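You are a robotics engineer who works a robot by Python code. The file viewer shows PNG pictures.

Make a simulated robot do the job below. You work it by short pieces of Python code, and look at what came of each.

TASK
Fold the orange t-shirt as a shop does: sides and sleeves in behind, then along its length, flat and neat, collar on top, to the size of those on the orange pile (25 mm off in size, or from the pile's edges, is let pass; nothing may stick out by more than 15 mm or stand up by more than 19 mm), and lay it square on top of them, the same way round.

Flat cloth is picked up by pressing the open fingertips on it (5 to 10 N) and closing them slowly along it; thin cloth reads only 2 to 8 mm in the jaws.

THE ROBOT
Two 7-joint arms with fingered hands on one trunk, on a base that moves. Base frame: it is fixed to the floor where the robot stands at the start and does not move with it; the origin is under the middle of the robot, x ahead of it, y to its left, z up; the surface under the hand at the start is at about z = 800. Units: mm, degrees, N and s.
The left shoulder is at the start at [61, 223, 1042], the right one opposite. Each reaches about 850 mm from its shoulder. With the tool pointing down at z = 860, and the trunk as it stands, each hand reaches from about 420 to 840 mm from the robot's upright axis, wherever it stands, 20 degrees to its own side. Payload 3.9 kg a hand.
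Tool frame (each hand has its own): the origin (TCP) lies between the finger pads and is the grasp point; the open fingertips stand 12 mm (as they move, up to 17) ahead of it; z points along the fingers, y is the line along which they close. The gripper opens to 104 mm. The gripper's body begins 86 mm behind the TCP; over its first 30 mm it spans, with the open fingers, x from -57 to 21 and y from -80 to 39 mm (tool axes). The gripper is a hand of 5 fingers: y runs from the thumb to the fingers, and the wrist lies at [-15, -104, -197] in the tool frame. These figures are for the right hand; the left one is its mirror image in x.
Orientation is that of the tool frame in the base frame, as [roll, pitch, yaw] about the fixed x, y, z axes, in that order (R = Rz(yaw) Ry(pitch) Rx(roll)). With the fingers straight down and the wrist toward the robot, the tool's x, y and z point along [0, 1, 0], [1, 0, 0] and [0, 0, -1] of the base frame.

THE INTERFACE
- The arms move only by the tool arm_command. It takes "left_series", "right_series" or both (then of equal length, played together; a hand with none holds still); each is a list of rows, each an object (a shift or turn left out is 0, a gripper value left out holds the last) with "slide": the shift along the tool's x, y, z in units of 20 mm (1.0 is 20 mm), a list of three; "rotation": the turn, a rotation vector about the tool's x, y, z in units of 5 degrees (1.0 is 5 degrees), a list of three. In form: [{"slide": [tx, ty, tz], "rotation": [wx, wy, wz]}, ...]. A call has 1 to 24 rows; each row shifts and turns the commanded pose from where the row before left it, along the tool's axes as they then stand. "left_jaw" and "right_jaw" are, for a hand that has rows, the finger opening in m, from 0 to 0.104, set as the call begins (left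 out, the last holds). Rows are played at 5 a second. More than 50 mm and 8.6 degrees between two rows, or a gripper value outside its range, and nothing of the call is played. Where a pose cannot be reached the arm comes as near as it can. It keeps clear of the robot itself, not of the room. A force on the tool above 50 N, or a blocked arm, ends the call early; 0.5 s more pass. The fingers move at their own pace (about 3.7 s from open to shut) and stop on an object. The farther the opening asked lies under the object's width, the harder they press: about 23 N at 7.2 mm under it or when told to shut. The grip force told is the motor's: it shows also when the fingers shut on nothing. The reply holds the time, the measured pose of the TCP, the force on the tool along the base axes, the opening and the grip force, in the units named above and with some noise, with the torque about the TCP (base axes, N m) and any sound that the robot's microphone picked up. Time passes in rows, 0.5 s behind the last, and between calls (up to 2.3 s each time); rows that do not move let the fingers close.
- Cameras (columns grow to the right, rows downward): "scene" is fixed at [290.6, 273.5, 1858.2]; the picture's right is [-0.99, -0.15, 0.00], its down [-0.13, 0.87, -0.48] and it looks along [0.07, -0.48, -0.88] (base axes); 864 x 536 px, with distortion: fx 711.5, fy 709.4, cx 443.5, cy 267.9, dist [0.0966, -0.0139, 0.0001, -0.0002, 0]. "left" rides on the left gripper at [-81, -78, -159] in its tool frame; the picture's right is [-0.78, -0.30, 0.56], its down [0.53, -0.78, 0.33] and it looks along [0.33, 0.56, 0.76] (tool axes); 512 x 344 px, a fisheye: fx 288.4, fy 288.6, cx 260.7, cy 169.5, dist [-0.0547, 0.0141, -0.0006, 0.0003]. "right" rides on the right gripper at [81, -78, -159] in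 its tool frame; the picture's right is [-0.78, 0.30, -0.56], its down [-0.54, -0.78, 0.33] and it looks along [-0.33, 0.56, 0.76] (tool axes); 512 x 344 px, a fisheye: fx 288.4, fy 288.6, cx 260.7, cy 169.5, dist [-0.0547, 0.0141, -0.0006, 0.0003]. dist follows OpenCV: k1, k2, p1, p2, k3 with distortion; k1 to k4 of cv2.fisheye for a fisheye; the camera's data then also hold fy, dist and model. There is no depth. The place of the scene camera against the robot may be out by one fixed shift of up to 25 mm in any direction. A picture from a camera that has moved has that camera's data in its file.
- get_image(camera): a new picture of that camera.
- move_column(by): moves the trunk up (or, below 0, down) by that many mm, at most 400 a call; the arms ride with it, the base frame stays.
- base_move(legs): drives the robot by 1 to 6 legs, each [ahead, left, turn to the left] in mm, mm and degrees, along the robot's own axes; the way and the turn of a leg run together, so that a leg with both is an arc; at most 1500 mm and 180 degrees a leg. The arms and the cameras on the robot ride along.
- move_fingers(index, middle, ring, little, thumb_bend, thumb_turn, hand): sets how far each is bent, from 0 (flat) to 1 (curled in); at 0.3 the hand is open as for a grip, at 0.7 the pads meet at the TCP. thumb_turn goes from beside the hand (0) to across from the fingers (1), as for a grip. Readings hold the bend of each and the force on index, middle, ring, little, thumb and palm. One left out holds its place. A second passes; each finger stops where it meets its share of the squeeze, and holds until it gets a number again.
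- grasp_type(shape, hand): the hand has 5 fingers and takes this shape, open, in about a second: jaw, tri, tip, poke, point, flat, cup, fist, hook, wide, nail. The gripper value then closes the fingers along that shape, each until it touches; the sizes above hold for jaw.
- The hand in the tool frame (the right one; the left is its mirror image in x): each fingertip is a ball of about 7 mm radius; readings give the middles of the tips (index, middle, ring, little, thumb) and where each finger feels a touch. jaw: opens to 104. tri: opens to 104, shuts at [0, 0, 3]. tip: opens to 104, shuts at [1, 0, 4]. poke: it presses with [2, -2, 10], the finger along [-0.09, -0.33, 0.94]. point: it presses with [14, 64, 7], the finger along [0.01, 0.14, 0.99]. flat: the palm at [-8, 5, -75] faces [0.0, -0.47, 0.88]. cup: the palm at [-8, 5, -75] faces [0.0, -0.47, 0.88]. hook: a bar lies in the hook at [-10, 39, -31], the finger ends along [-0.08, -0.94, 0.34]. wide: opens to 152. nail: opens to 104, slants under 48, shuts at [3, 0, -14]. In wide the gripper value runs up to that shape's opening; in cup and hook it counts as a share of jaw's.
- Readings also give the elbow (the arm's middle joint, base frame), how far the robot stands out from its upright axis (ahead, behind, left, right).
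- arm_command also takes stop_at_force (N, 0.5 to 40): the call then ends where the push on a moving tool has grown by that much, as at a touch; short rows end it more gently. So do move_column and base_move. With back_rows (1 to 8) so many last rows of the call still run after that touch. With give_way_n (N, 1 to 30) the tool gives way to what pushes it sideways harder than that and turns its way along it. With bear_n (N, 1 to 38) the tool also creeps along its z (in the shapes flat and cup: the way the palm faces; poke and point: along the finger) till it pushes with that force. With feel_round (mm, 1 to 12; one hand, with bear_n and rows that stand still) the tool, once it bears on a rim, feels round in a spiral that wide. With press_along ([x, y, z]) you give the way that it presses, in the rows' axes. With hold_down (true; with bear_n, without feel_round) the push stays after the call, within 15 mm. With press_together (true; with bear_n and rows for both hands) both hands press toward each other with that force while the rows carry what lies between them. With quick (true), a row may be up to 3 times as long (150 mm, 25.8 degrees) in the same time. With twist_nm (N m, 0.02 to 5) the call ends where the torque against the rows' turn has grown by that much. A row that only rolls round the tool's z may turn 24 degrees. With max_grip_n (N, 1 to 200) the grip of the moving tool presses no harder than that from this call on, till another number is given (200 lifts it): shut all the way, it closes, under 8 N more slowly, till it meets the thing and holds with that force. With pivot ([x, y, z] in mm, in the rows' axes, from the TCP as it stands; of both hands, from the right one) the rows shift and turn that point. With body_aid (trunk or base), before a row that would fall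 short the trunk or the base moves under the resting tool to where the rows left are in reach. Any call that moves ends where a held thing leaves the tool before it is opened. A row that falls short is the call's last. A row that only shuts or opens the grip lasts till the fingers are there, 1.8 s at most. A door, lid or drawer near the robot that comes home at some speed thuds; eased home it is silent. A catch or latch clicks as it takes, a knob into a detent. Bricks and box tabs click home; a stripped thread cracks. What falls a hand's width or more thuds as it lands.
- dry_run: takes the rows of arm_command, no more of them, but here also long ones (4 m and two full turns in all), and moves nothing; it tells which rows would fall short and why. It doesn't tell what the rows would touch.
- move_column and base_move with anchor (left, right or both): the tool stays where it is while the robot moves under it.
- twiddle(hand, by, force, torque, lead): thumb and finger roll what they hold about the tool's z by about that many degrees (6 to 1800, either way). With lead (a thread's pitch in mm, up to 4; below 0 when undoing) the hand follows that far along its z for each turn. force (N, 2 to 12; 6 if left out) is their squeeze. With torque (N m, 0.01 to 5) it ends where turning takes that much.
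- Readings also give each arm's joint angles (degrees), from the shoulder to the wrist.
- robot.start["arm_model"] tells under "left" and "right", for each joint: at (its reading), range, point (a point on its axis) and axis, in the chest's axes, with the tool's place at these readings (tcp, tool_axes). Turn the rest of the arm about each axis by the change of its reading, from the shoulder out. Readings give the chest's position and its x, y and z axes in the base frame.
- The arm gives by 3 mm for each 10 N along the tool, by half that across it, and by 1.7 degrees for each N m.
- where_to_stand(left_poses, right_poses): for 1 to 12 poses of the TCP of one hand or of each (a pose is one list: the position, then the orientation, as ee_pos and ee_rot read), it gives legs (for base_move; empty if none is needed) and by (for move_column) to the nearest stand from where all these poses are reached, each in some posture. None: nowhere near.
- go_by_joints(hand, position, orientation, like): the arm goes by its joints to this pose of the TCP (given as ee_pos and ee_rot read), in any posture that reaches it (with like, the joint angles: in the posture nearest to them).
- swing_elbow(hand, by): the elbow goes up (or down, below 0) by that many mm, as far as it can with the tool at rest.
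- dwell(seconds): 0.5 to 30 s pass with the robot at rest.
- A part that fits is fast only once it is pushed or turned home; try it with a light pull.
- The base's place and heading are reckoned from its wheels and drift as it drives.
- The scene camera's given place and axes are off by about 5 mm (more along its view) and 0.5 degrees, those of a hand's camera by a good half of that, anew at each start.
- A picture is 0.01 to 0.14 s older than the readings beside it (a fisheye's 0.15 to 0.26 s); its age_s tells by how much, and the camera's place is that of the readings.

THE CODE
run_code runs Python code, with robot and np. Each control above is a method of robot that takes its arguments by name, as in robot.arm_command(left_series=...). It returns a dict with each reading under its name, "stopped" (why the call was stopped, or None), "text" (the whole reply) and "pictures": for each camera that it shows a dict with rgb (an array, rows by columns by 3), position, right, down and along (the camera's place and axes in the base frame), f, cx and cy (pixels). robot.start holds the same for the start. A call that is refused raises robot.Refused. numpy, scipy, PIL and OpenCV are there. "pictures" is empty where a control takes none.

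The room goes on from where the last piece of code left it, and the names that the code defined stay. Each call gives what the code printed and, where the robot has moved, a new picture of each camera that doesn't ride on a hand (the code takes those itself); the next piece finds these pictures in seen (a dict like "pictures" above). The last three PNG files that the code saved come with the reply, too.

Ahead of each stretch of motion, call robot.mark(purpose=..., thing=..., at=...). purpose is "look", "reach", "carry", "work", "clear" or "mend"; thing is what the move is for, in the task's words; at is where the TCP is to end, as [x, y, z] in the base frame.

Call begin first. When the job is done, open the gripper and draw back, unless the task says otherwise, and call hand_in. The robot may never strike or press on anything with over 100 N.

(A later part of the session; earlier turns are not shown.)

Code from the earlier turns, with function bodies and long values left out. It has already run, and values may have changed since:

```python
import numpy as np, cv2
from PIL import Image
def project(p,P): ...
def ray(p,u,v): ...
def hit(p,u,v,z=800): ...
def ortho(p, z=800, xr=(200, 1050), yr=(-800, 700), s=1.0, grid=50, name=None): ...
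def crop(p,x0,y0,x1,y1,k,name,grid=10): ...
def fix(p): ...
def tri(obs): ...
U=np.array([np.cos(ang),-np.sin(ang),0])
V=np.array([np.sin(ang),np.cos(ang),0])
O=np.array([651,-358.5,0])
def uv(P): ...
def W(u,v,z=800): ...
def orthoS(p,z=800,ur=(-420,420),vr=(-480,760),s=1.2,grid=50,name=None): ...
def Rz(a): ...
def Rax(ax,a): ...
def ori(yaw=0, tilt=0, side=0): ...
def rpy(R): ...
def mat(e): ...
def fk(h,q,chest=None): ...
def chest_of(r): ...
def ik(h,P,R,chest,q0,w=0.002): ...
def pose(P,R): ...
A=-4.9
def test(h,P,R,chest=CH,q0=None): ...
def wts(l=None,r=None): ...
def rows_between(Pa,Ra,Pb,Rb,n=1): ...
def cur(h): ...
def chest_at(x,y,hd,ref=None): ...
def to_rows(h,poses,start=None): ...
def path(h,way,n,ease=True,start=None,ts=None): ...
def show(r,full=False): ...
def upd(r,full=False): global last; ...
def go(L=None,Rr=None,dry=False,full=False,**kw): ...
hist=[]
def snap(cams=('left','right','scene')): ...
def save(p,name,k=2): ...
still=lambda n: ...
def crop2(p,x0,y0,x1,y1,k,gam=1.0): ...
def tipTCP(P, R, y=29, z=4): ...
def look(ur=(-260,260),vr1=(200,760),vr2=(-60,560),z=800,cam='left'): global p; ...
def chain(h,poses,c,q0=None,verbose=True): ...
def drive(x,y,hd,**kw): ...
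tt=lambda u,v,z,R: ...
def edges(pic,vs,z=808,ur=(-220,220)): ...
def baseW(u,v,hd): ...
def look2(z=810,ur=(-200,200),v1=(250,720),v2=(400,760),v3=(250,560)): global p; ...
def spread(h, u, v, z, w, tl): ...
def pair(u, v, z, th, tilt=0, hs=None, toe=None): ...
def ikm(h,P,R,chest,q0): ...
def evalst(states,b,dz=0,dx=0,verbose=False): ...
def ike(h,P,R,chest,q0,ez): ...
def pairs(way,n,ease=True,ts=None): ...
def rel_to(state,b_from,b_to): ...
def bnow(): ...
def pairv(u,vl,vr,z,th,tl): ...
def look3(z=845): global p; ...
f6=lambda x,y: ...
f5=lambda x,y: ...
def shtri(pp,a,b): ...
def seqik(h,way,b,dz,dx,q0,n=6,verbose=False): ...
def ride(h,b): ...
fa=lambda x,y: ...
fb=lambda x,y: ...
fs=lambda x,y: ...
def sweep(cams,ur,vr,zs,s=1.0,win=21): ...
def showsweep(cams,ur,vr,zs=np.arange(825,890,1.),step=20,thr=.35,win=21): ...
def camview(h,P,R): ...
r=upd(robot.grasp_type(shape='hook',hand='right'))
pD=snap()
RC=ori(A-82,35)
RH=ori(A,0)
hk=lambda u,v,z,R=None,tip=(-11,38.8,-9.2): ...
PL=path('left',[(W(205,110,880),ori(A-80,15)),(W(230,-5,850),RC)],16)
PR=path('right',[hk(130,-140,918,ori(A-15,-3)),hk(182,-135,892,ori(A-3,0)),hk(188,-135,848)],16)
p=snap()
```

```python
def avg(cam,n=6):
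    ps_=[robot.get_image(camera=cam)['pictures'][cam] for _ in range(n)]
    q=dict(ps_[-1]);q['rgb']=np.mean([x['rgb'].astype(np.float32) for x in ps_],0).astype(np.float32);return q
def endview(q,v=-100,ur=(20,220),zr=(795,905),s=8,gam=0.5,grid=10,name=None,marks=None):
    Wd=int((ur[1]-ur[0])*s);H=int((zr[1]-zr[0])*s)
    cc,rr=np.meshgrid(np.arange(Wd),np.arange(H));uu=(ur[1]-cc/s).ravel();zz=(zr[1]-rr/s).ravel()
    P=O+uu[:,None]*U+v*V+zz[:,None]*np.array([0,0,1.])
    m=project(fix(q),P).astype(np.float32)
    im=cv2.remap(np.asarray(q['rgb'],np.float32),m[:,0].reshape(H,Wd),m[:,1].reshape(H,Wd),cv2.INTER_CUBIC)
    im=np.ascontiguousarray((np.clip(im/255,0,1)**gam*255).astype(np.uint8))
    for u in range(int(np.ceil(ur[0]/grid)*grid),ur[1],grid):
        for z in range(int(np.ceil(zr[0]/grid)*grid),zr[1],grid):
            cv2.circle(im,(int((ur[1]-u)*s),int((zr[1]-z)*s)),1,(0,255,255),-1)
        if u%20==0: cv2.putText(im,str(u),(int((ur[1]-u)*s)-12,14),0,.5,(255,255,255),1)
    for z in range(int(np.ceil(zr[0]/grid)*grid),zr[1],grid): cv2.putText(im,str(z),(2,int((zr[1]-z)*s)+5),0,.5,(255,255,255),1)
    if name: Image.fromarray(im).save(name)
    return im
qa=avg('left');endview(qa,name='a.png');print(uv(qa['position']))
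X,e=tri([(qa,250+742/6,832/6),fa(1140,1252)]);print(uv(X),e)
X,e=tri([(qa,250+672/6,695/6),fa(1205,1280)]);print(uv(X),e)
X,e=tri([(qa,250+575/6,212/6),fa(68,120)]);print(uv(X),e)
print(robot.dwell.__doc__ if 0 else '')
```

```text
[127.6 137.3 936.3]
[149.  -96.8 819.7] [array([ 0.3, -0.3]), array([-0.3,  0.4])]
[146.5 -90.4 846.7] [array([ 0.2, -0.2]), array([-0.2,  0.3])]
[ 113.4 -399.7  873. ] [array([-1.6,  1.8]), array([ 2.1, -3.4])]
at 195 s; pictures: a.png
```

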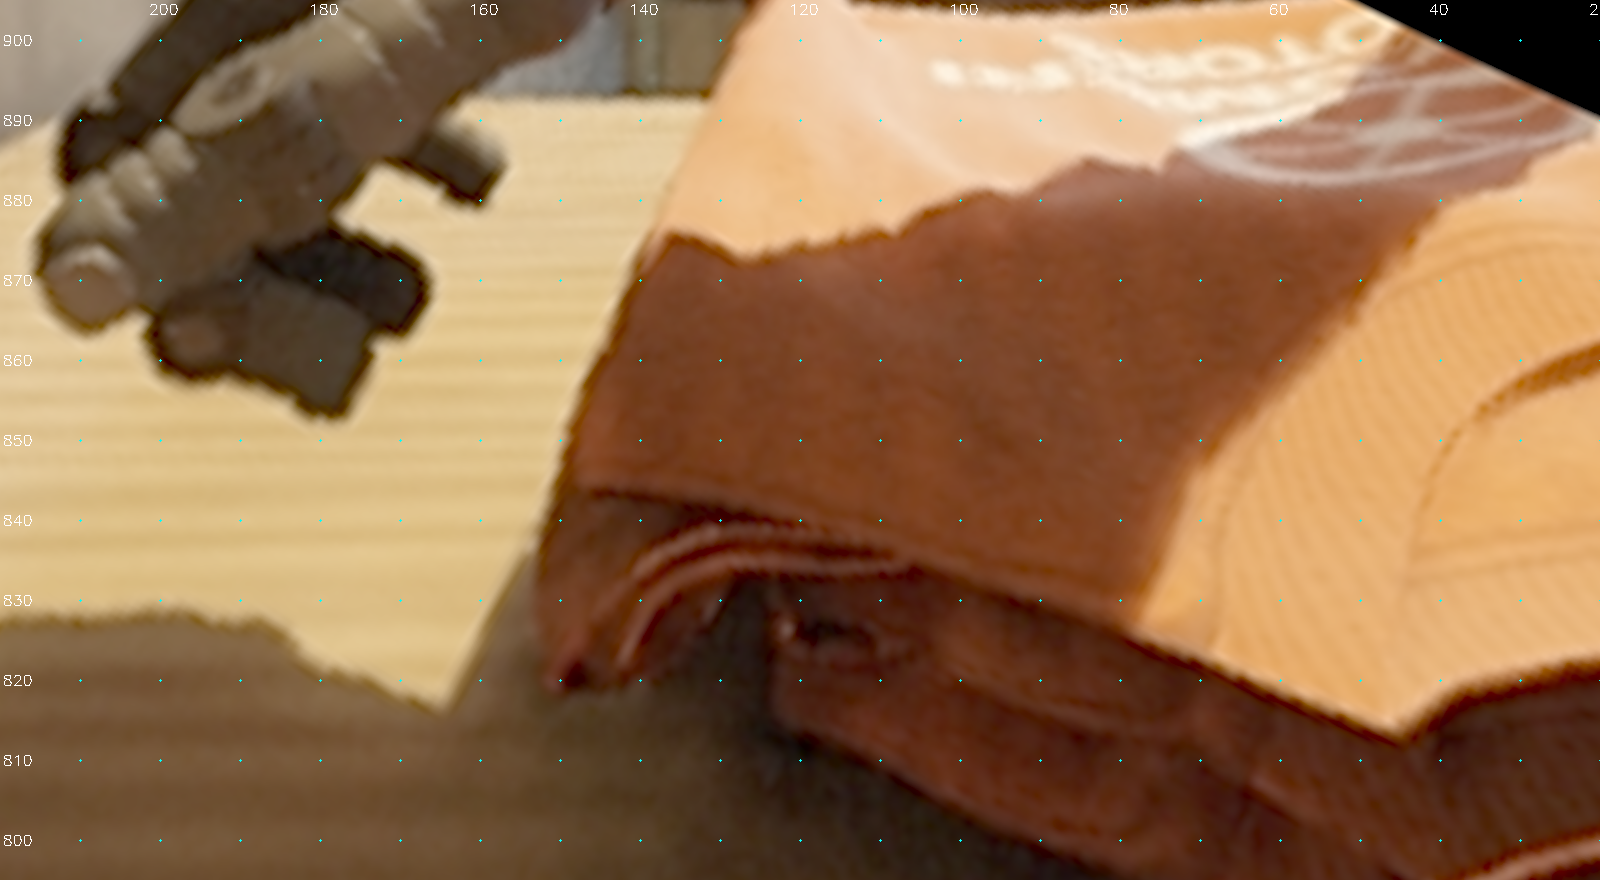

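```python
robot.mark(purpose='mend',thing='far side flaps of the orange t-shirt, tuck them in',at=[float(x) for x in hk(100,-135,847)[0]])
PR=path('right',[hk(170,-135,830),hk(157,-135,830),hk(149,-135,838),hk(141,-135,845.5),hk(128,-135,847)],14,ease=False)
go(Rr=PR,stop_at_force=4)
qa=avg('left');endview(qa,name='a.png',zr=(795,915))
p=snap();Image.fromarray(np.hstack([crop2(p['right'],0,0,512,344,2,0.6),crop2(p['scene'],190,50,362,222,4,0.7)])).save('b.png')
```

```text
t 198.9 stopped None base [185.1, -376.4, -20.1]
left uvz [230.5  -4.9 849.1] rot [145.1, -0.1, 3.4] F [-0.5, -0.1, 0.6] w 32.7 grip 0.0 ff [0.0, 0.0, 0.1, 0.1, 0.0, 0.0] q [70.4, 38.5, -60.5, 45.2, 139.4, -63.3, -87.2]
right uvz [  90.3 -123.9  837.8] rot [179.8, -0.3, 85.2] F [2.4, -0.3, 0.2] w 39.9 grip 0.1 ff [0.0, 0.0, 0.0, 0.0, 0.0, 0.0] q [95.9, 8.3, -100.5, 85.7, 54.1, -64.5, 73.7]
at 199 s; pictures: scene, a.png, b.png
```

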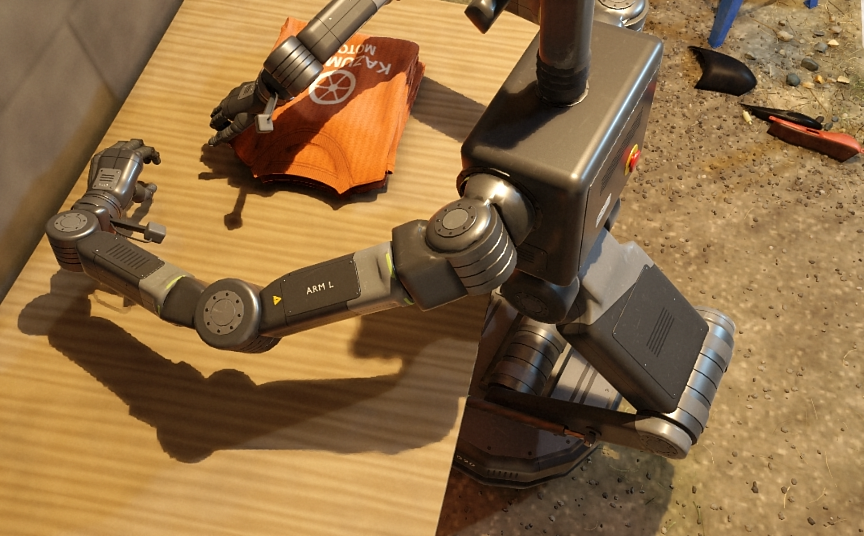

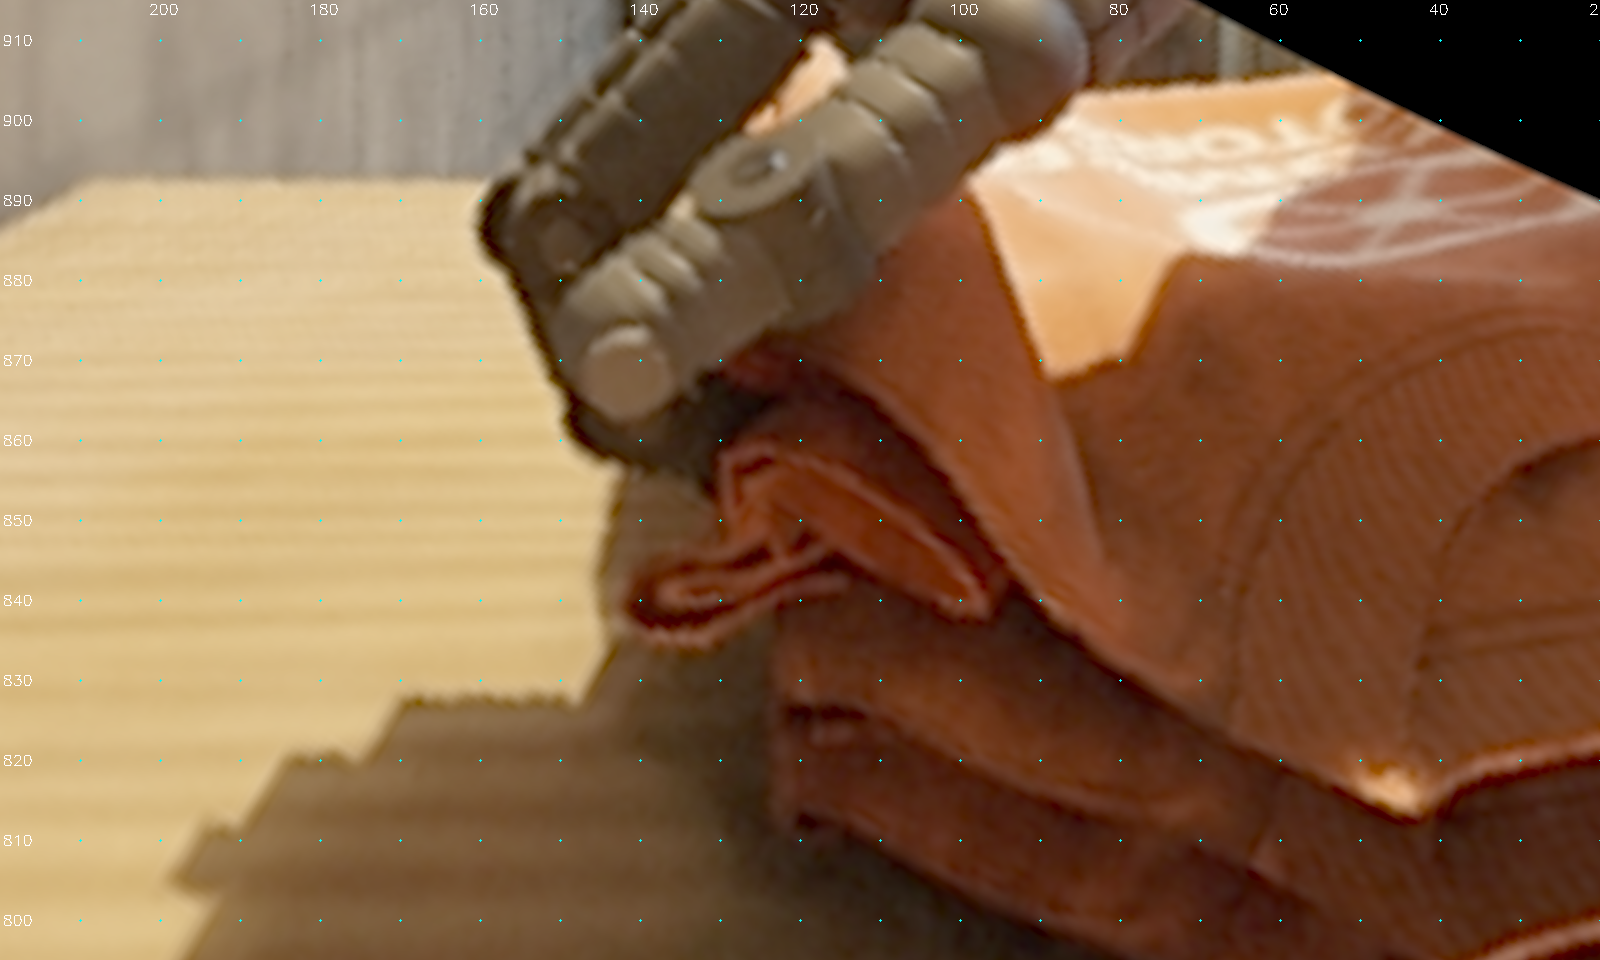

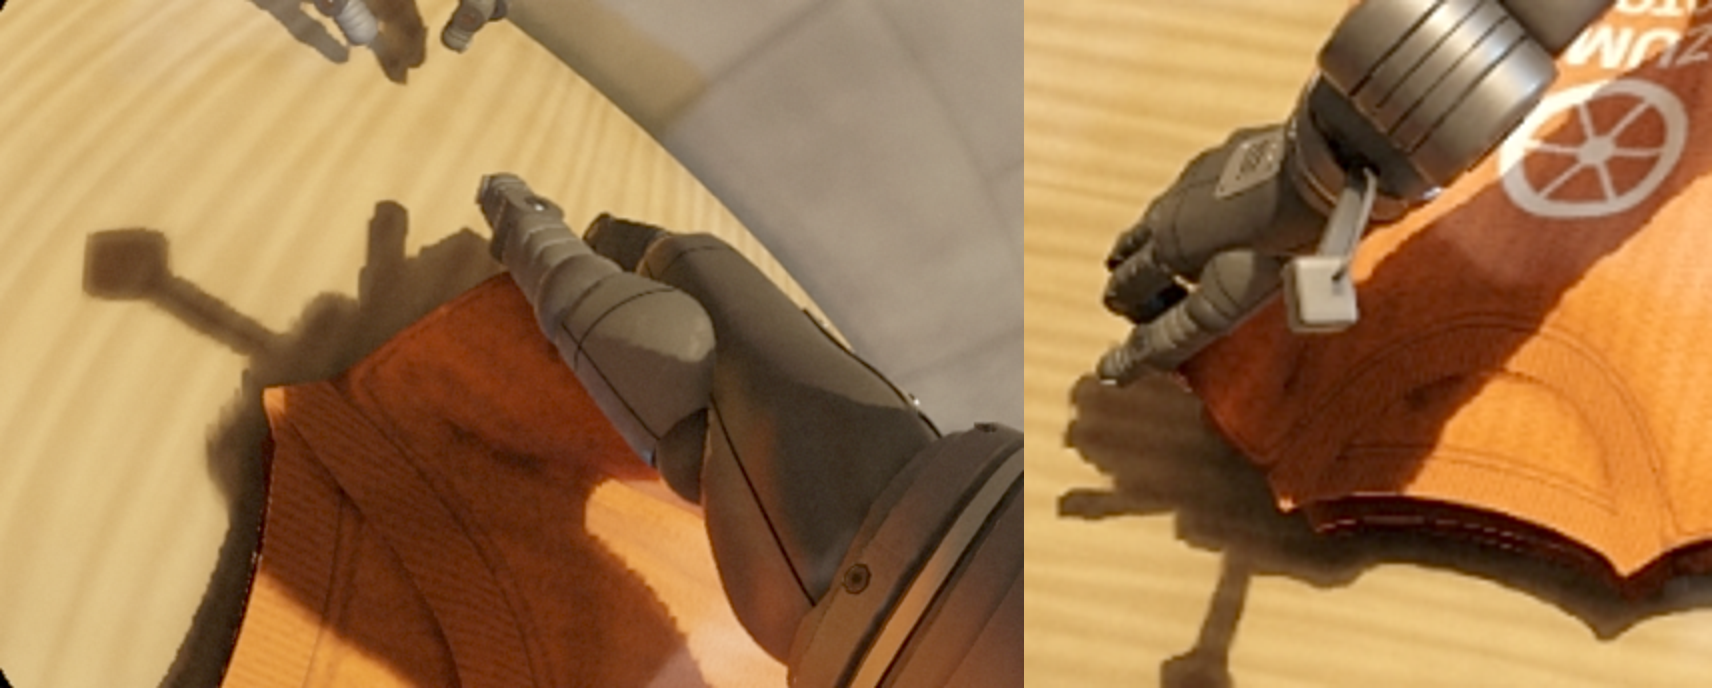

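```python
PR=path('right',[hk(103,-135,847)],6,ease=False)
go(Rr=PR,stop_at_force=4)
qa=avg('left');endview(qa,name='a.png',zr=(795,915),ur=(0,200))
p=snap();Image.fromarray(np.hstack([crop2(p['right'],0,0,512,344,2,0.6),crop2(p['scene'],190,50,362,222,4,0.7)])).save('b.png')
```

```text
t 200.8 stopped None base [185.0, -376.4, -20.1]
left uvz [230.3  -4.9 849.1] rot [145.1, -0.2, 3.4] F [-0.7, 0.0, 0.6] w 32.7 grip 0.0 ff [0.0, 0.0, 0.1, 0.0, 0.1, 0.0] q [70.4, 38.4, -60.5, 45.1, 139.4, -63.3, -87.2]
right uvz [  63.6 -124.2  838.7] rot [179.6, -0.2, 85.2] F [2.3, 0.4, 2.9] w 39.9 grip 0.1 ff [0.0, 0.0, 0.1, 0.1, 0.1, 0.1] q [95.9, 10.6, -100.5, 92.8, 52.0, -67.4, 77.9]
at 201 s; pictures: scene, a.png, b.png
```

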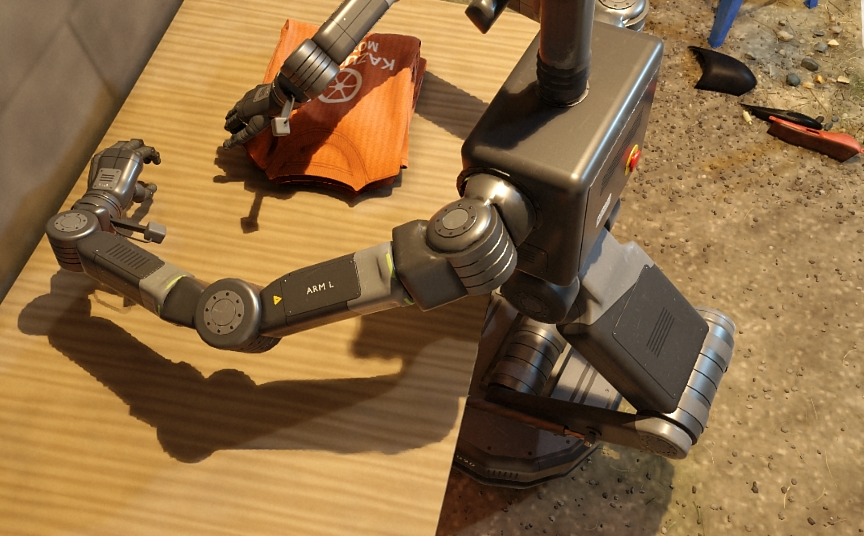

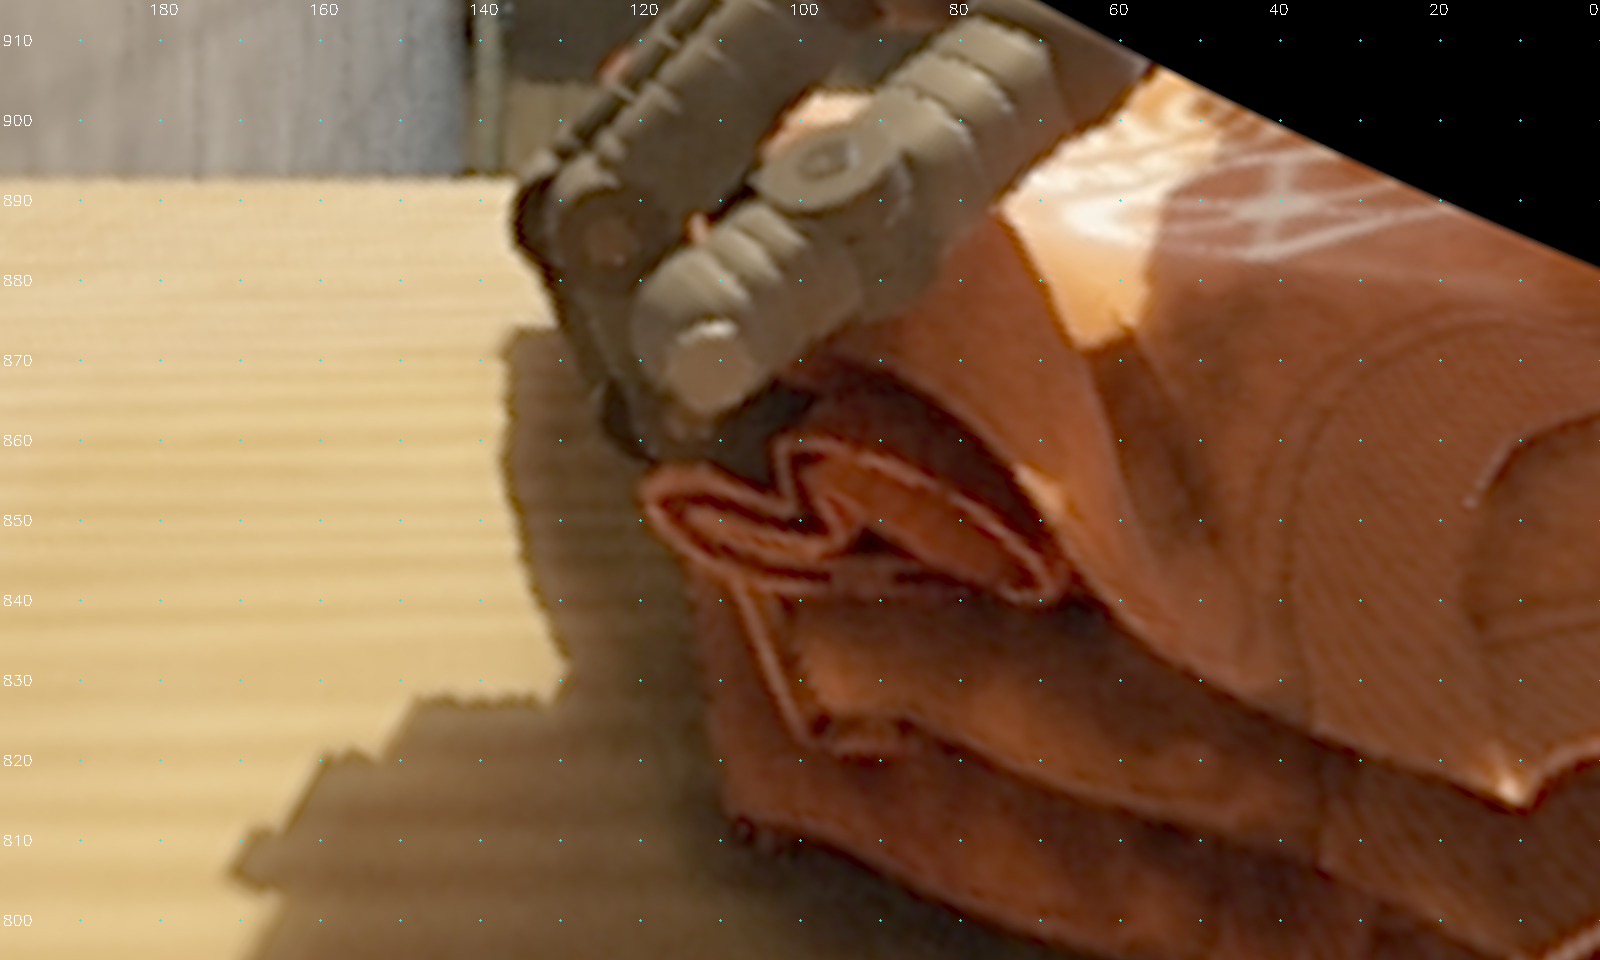

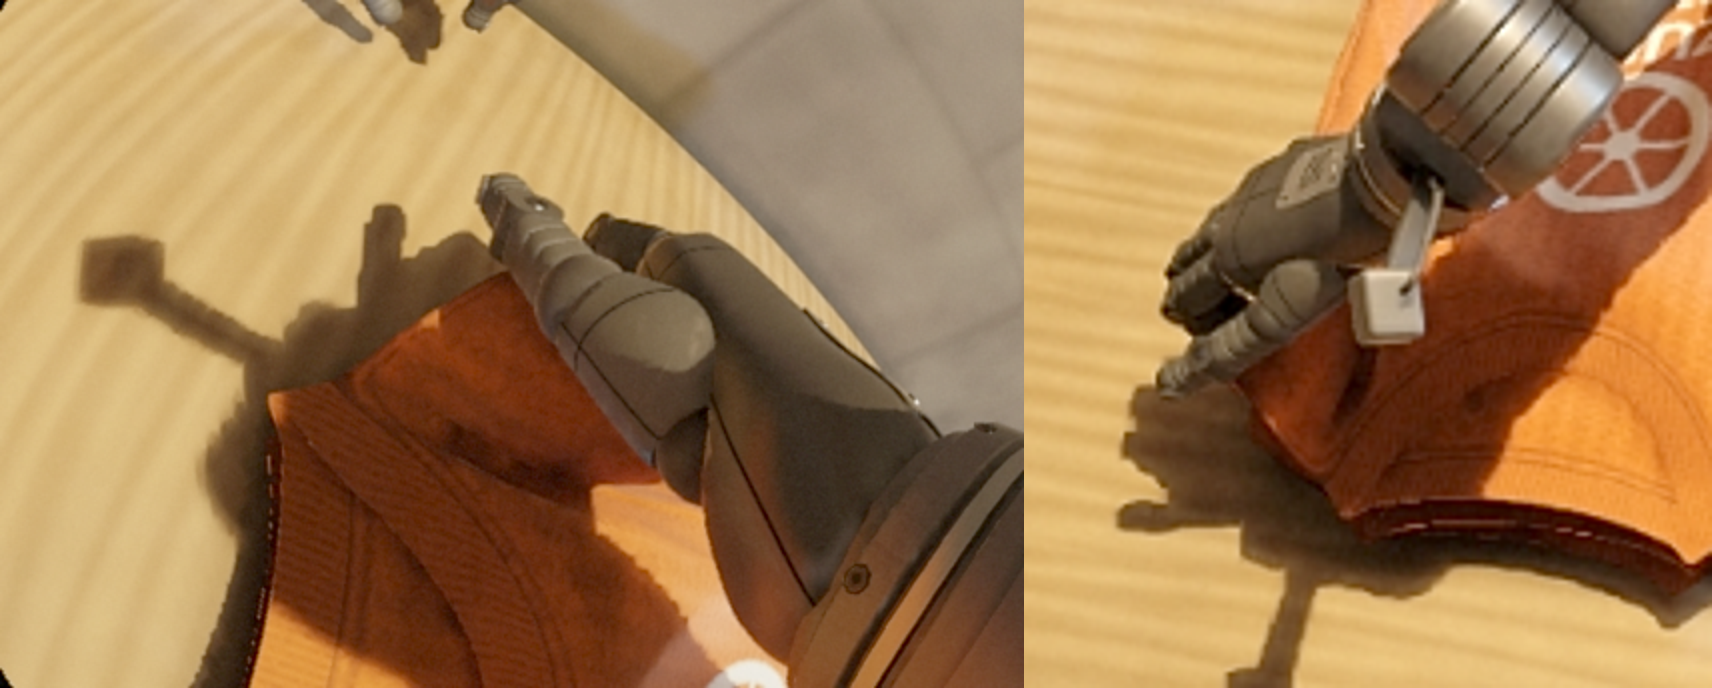

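```python
qs=avg('scene',4);qs['rgb']=qs['rgb'].astype(np.uint8)
Image.fromarray(np.hstack([crop2(qs,200,0,440,220,4,0.6),crop2(hist[-3]['scene'],200,0,440,220,4,0.6)])).save('a.png')
look3(848)
endview(qa,name='b.png',zr=(795,905),ur=(20,160),s=11,gam=.45)
```

```text
at 201 s; pictures: a.png, c.png, b.png
```

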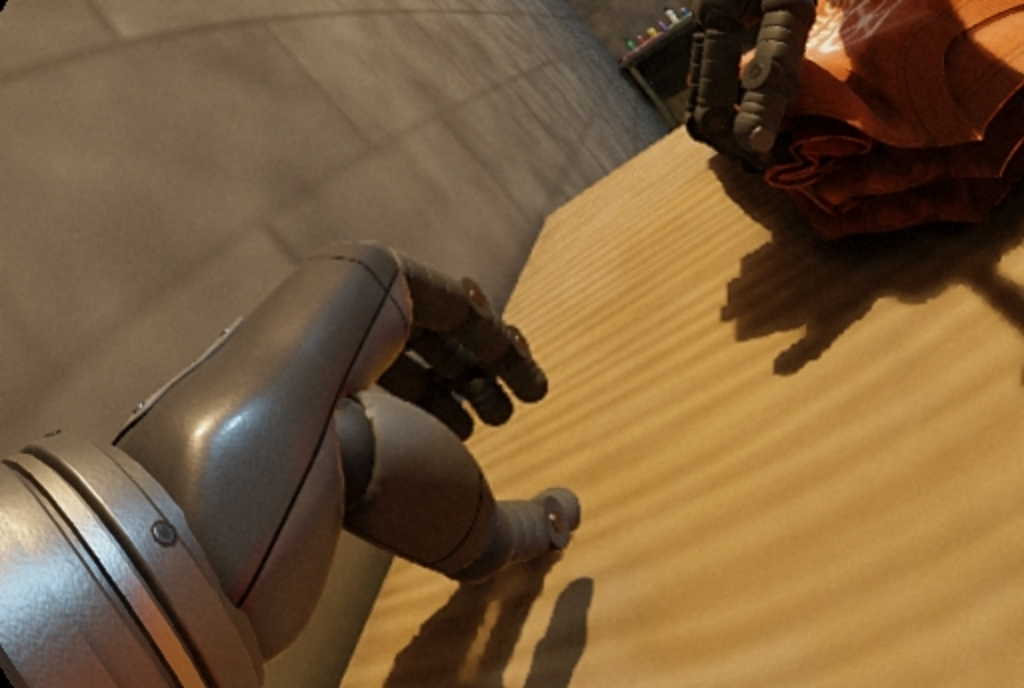

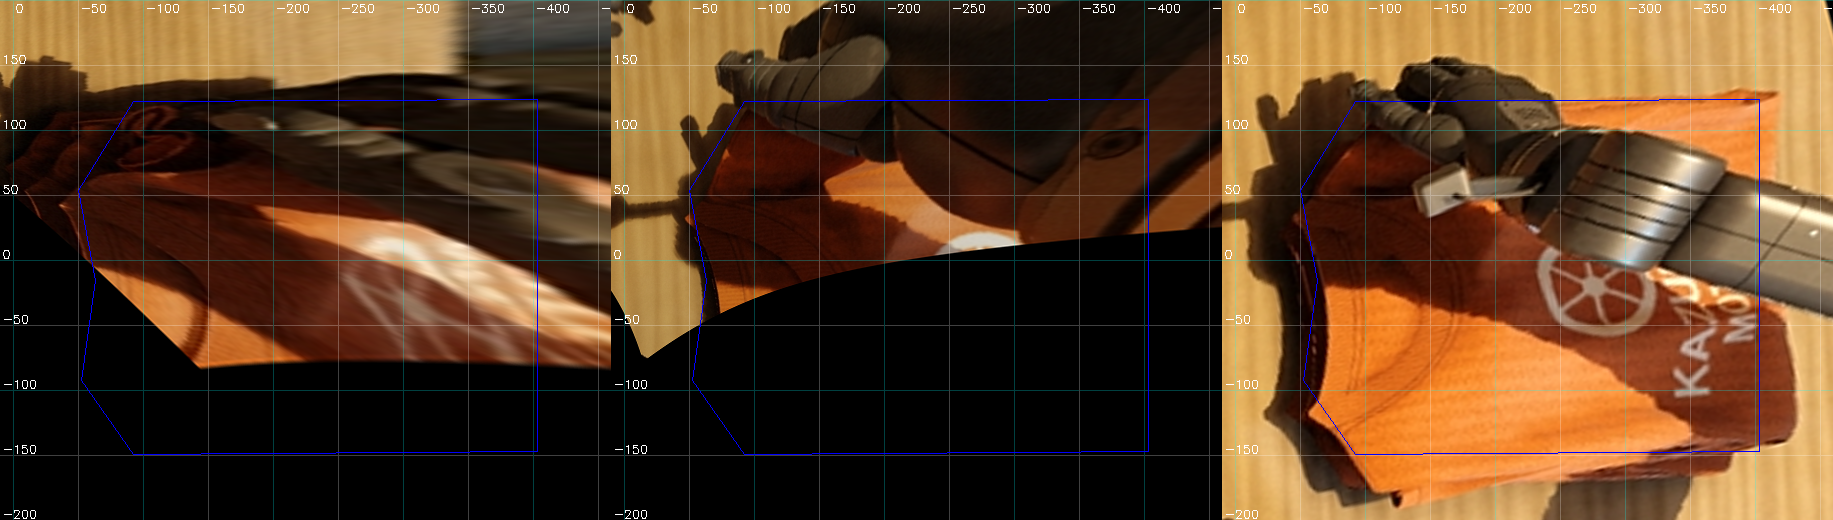

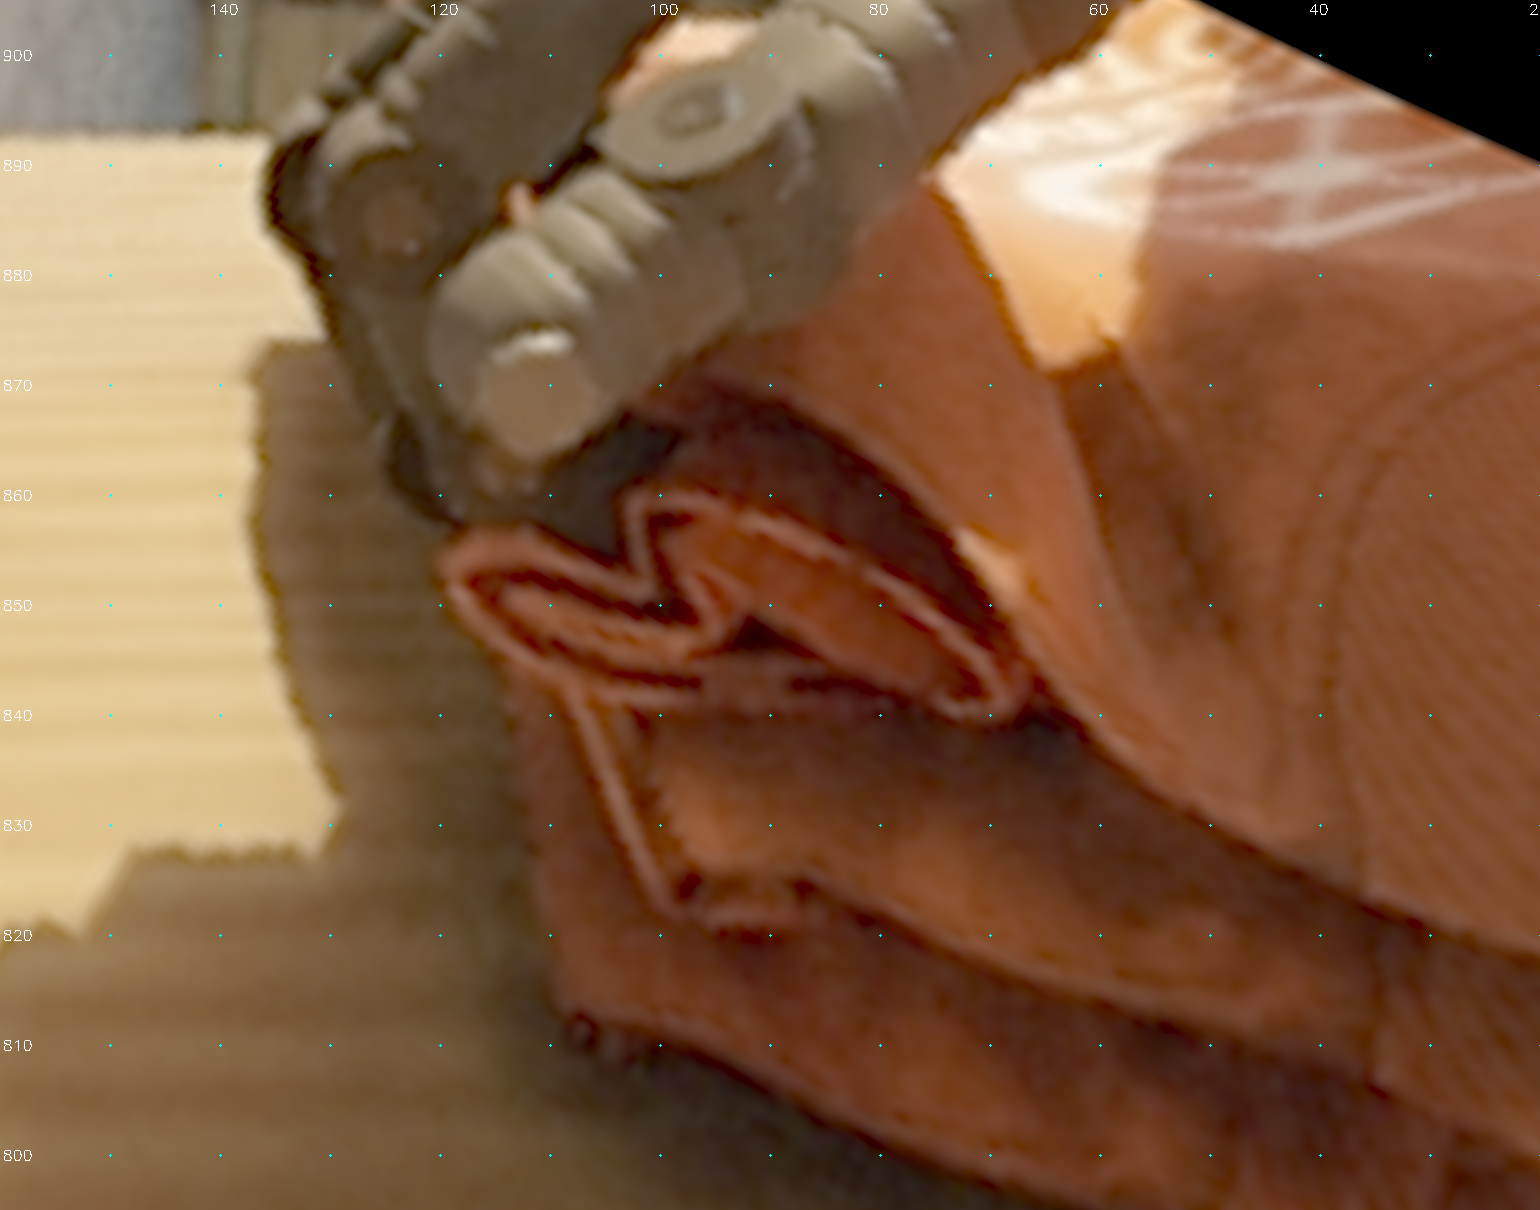

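```python
Image.fromarray(np.hstack([crop2(qs,280,10,440,215,6,0.5),crop2(pD['scene'],280,10,440,215,6,0.5)])).resize((1800,1153)).save('a.png')
```

```text
at 201 s; pictures: a.png
```

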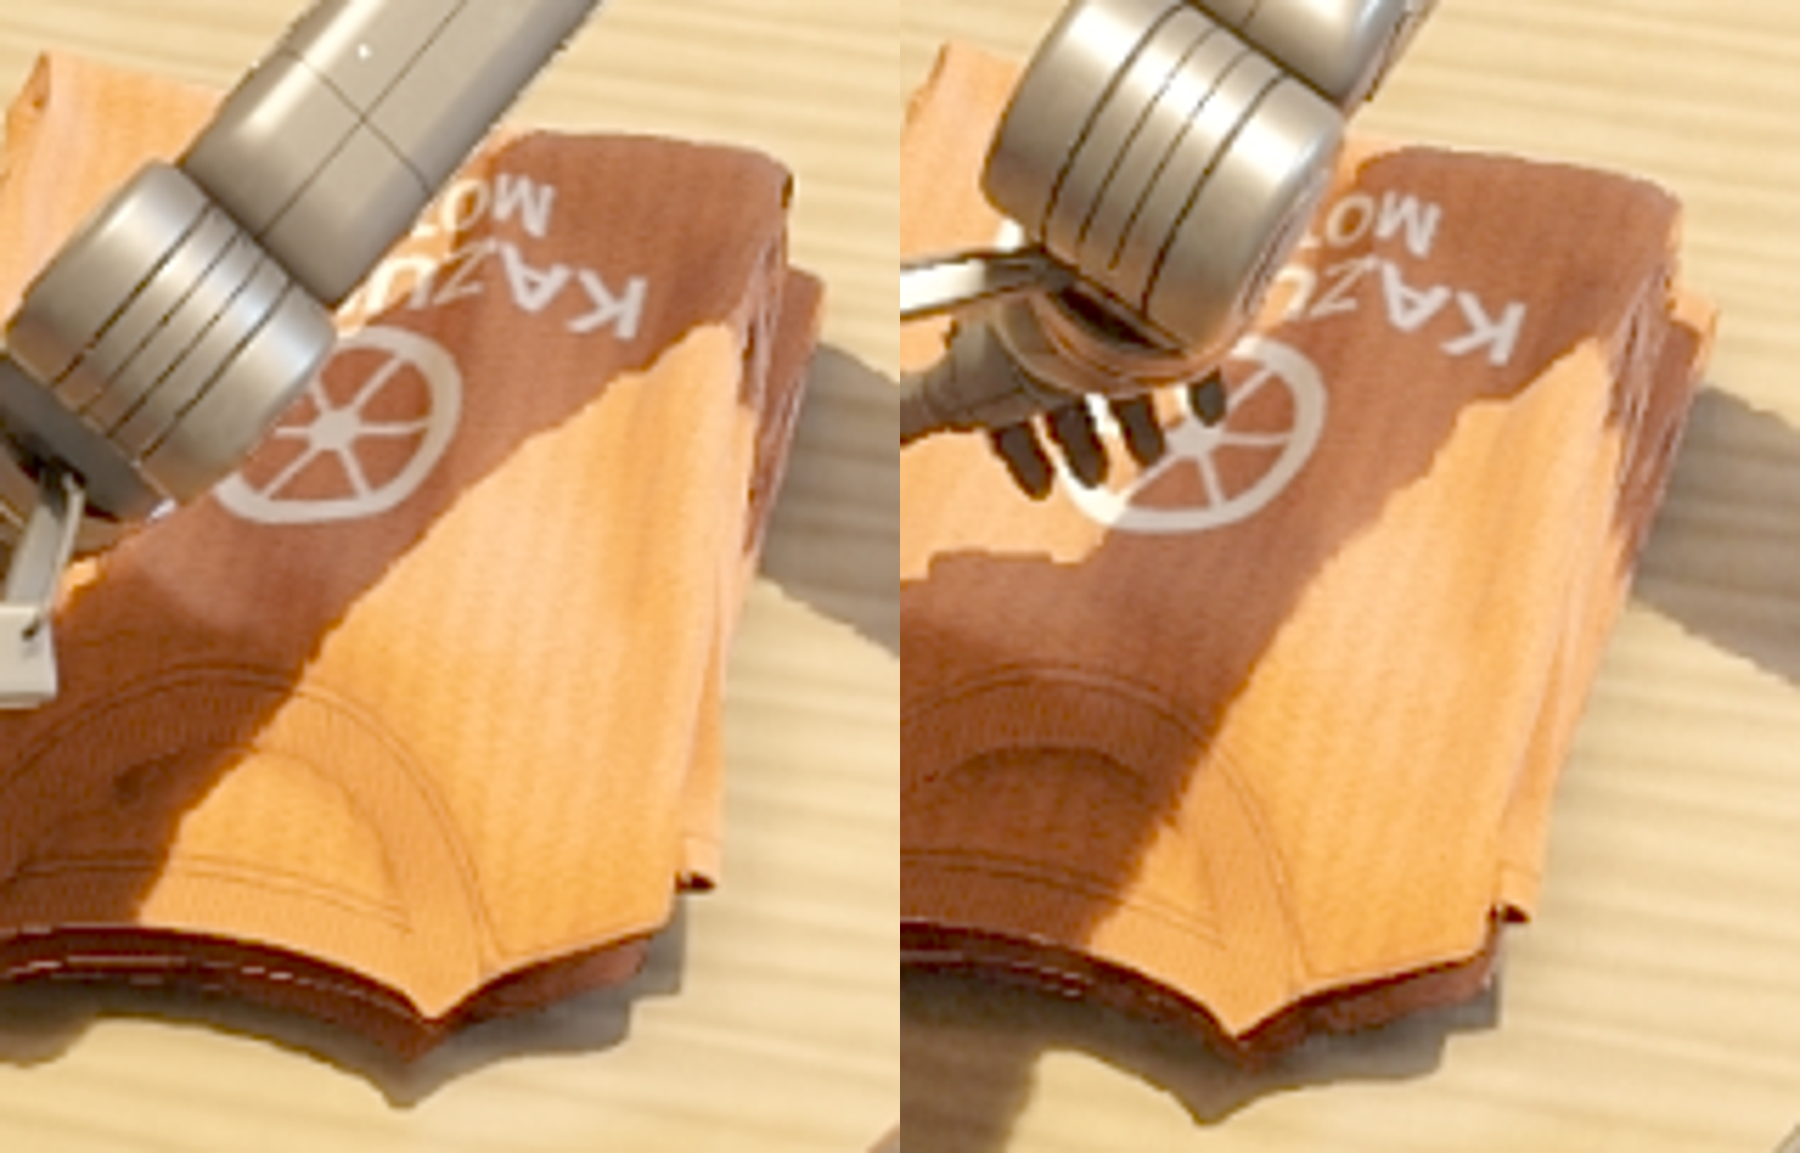

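```python
go(Rr=path('right',[hk(101,-135,853)],2,ease=False))
go(Rr=path('right',[hk(80,-135,853)],6,ease=False),stop_at_force=2)
qa=avg('left');endview(qa,name='a.png',zr=(795,915),ur=(-10,170),s=9)
p=snap();Image.fromarray(np.hstack([crop2(p['right'],0,0,512,344,2,0.6),crop2(p['scene'],210,10,440,220,3,0.7)[:630].repeat(1,0)[:0] if 0 else cv2.resize(crop2(p['scene'],210,10,440,220,3,0.7),(753,688))])).save('b.png')
```

```text
t 201.8 stopped None base [185.0, -376.4, -20.1]
left uvz [230.3  -5.  849.3] rot [145.1, -0.2, 3.4] F [-0.5, -0.1, 0.6] w 32.7 grip 0.1 ff [0.0, 0.1, 0.1, 0.1, 0.0, 0.1] q [70.4, 38.5, -60.5, 45.2, 139.4, -63.3, -87.2]
right uvz [  62.  -124.4  842.3] rot [-179.5, 0.2, 84.7] F [0.8, -0.5, 0.2] w 39.9 grip 0.1 ff [0.0, 0.0, 0.1, 0.0, 0.1, 0.0] q [96.4, 10.3, -100.1, 92.5, 53.4, -68.5, 77.4]
t 203.4 stopped None base [185.1, -376.4, -20.1]
left uvz [230.3  -4.9 849.2] rot [145.1, -0.2, 3.4] F [-0.4, 0.1, 0.8] w 32.7 grip 0.0 ff [0.1, 0.1, 0.1, 0.0, 0.0, 0.0] q [70.4, 38.4, -60.5, 44.9, 139.5, -63.4, -87.3]
right uvz [  40.7 -123.7  843.5] rot [-180.0, 0.0, 85.2] F [0.8, 0.1, 0.0] w 39.9 grip 0.1 ff [0.1, 0.0, 0.1, 0.0, 0.0, 0.0] q [97.2, 11.9, -101.1, 98.2, 51.9, -69.7, 81.1]
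at 203 s; pictures: scene, a.png, b.png
```

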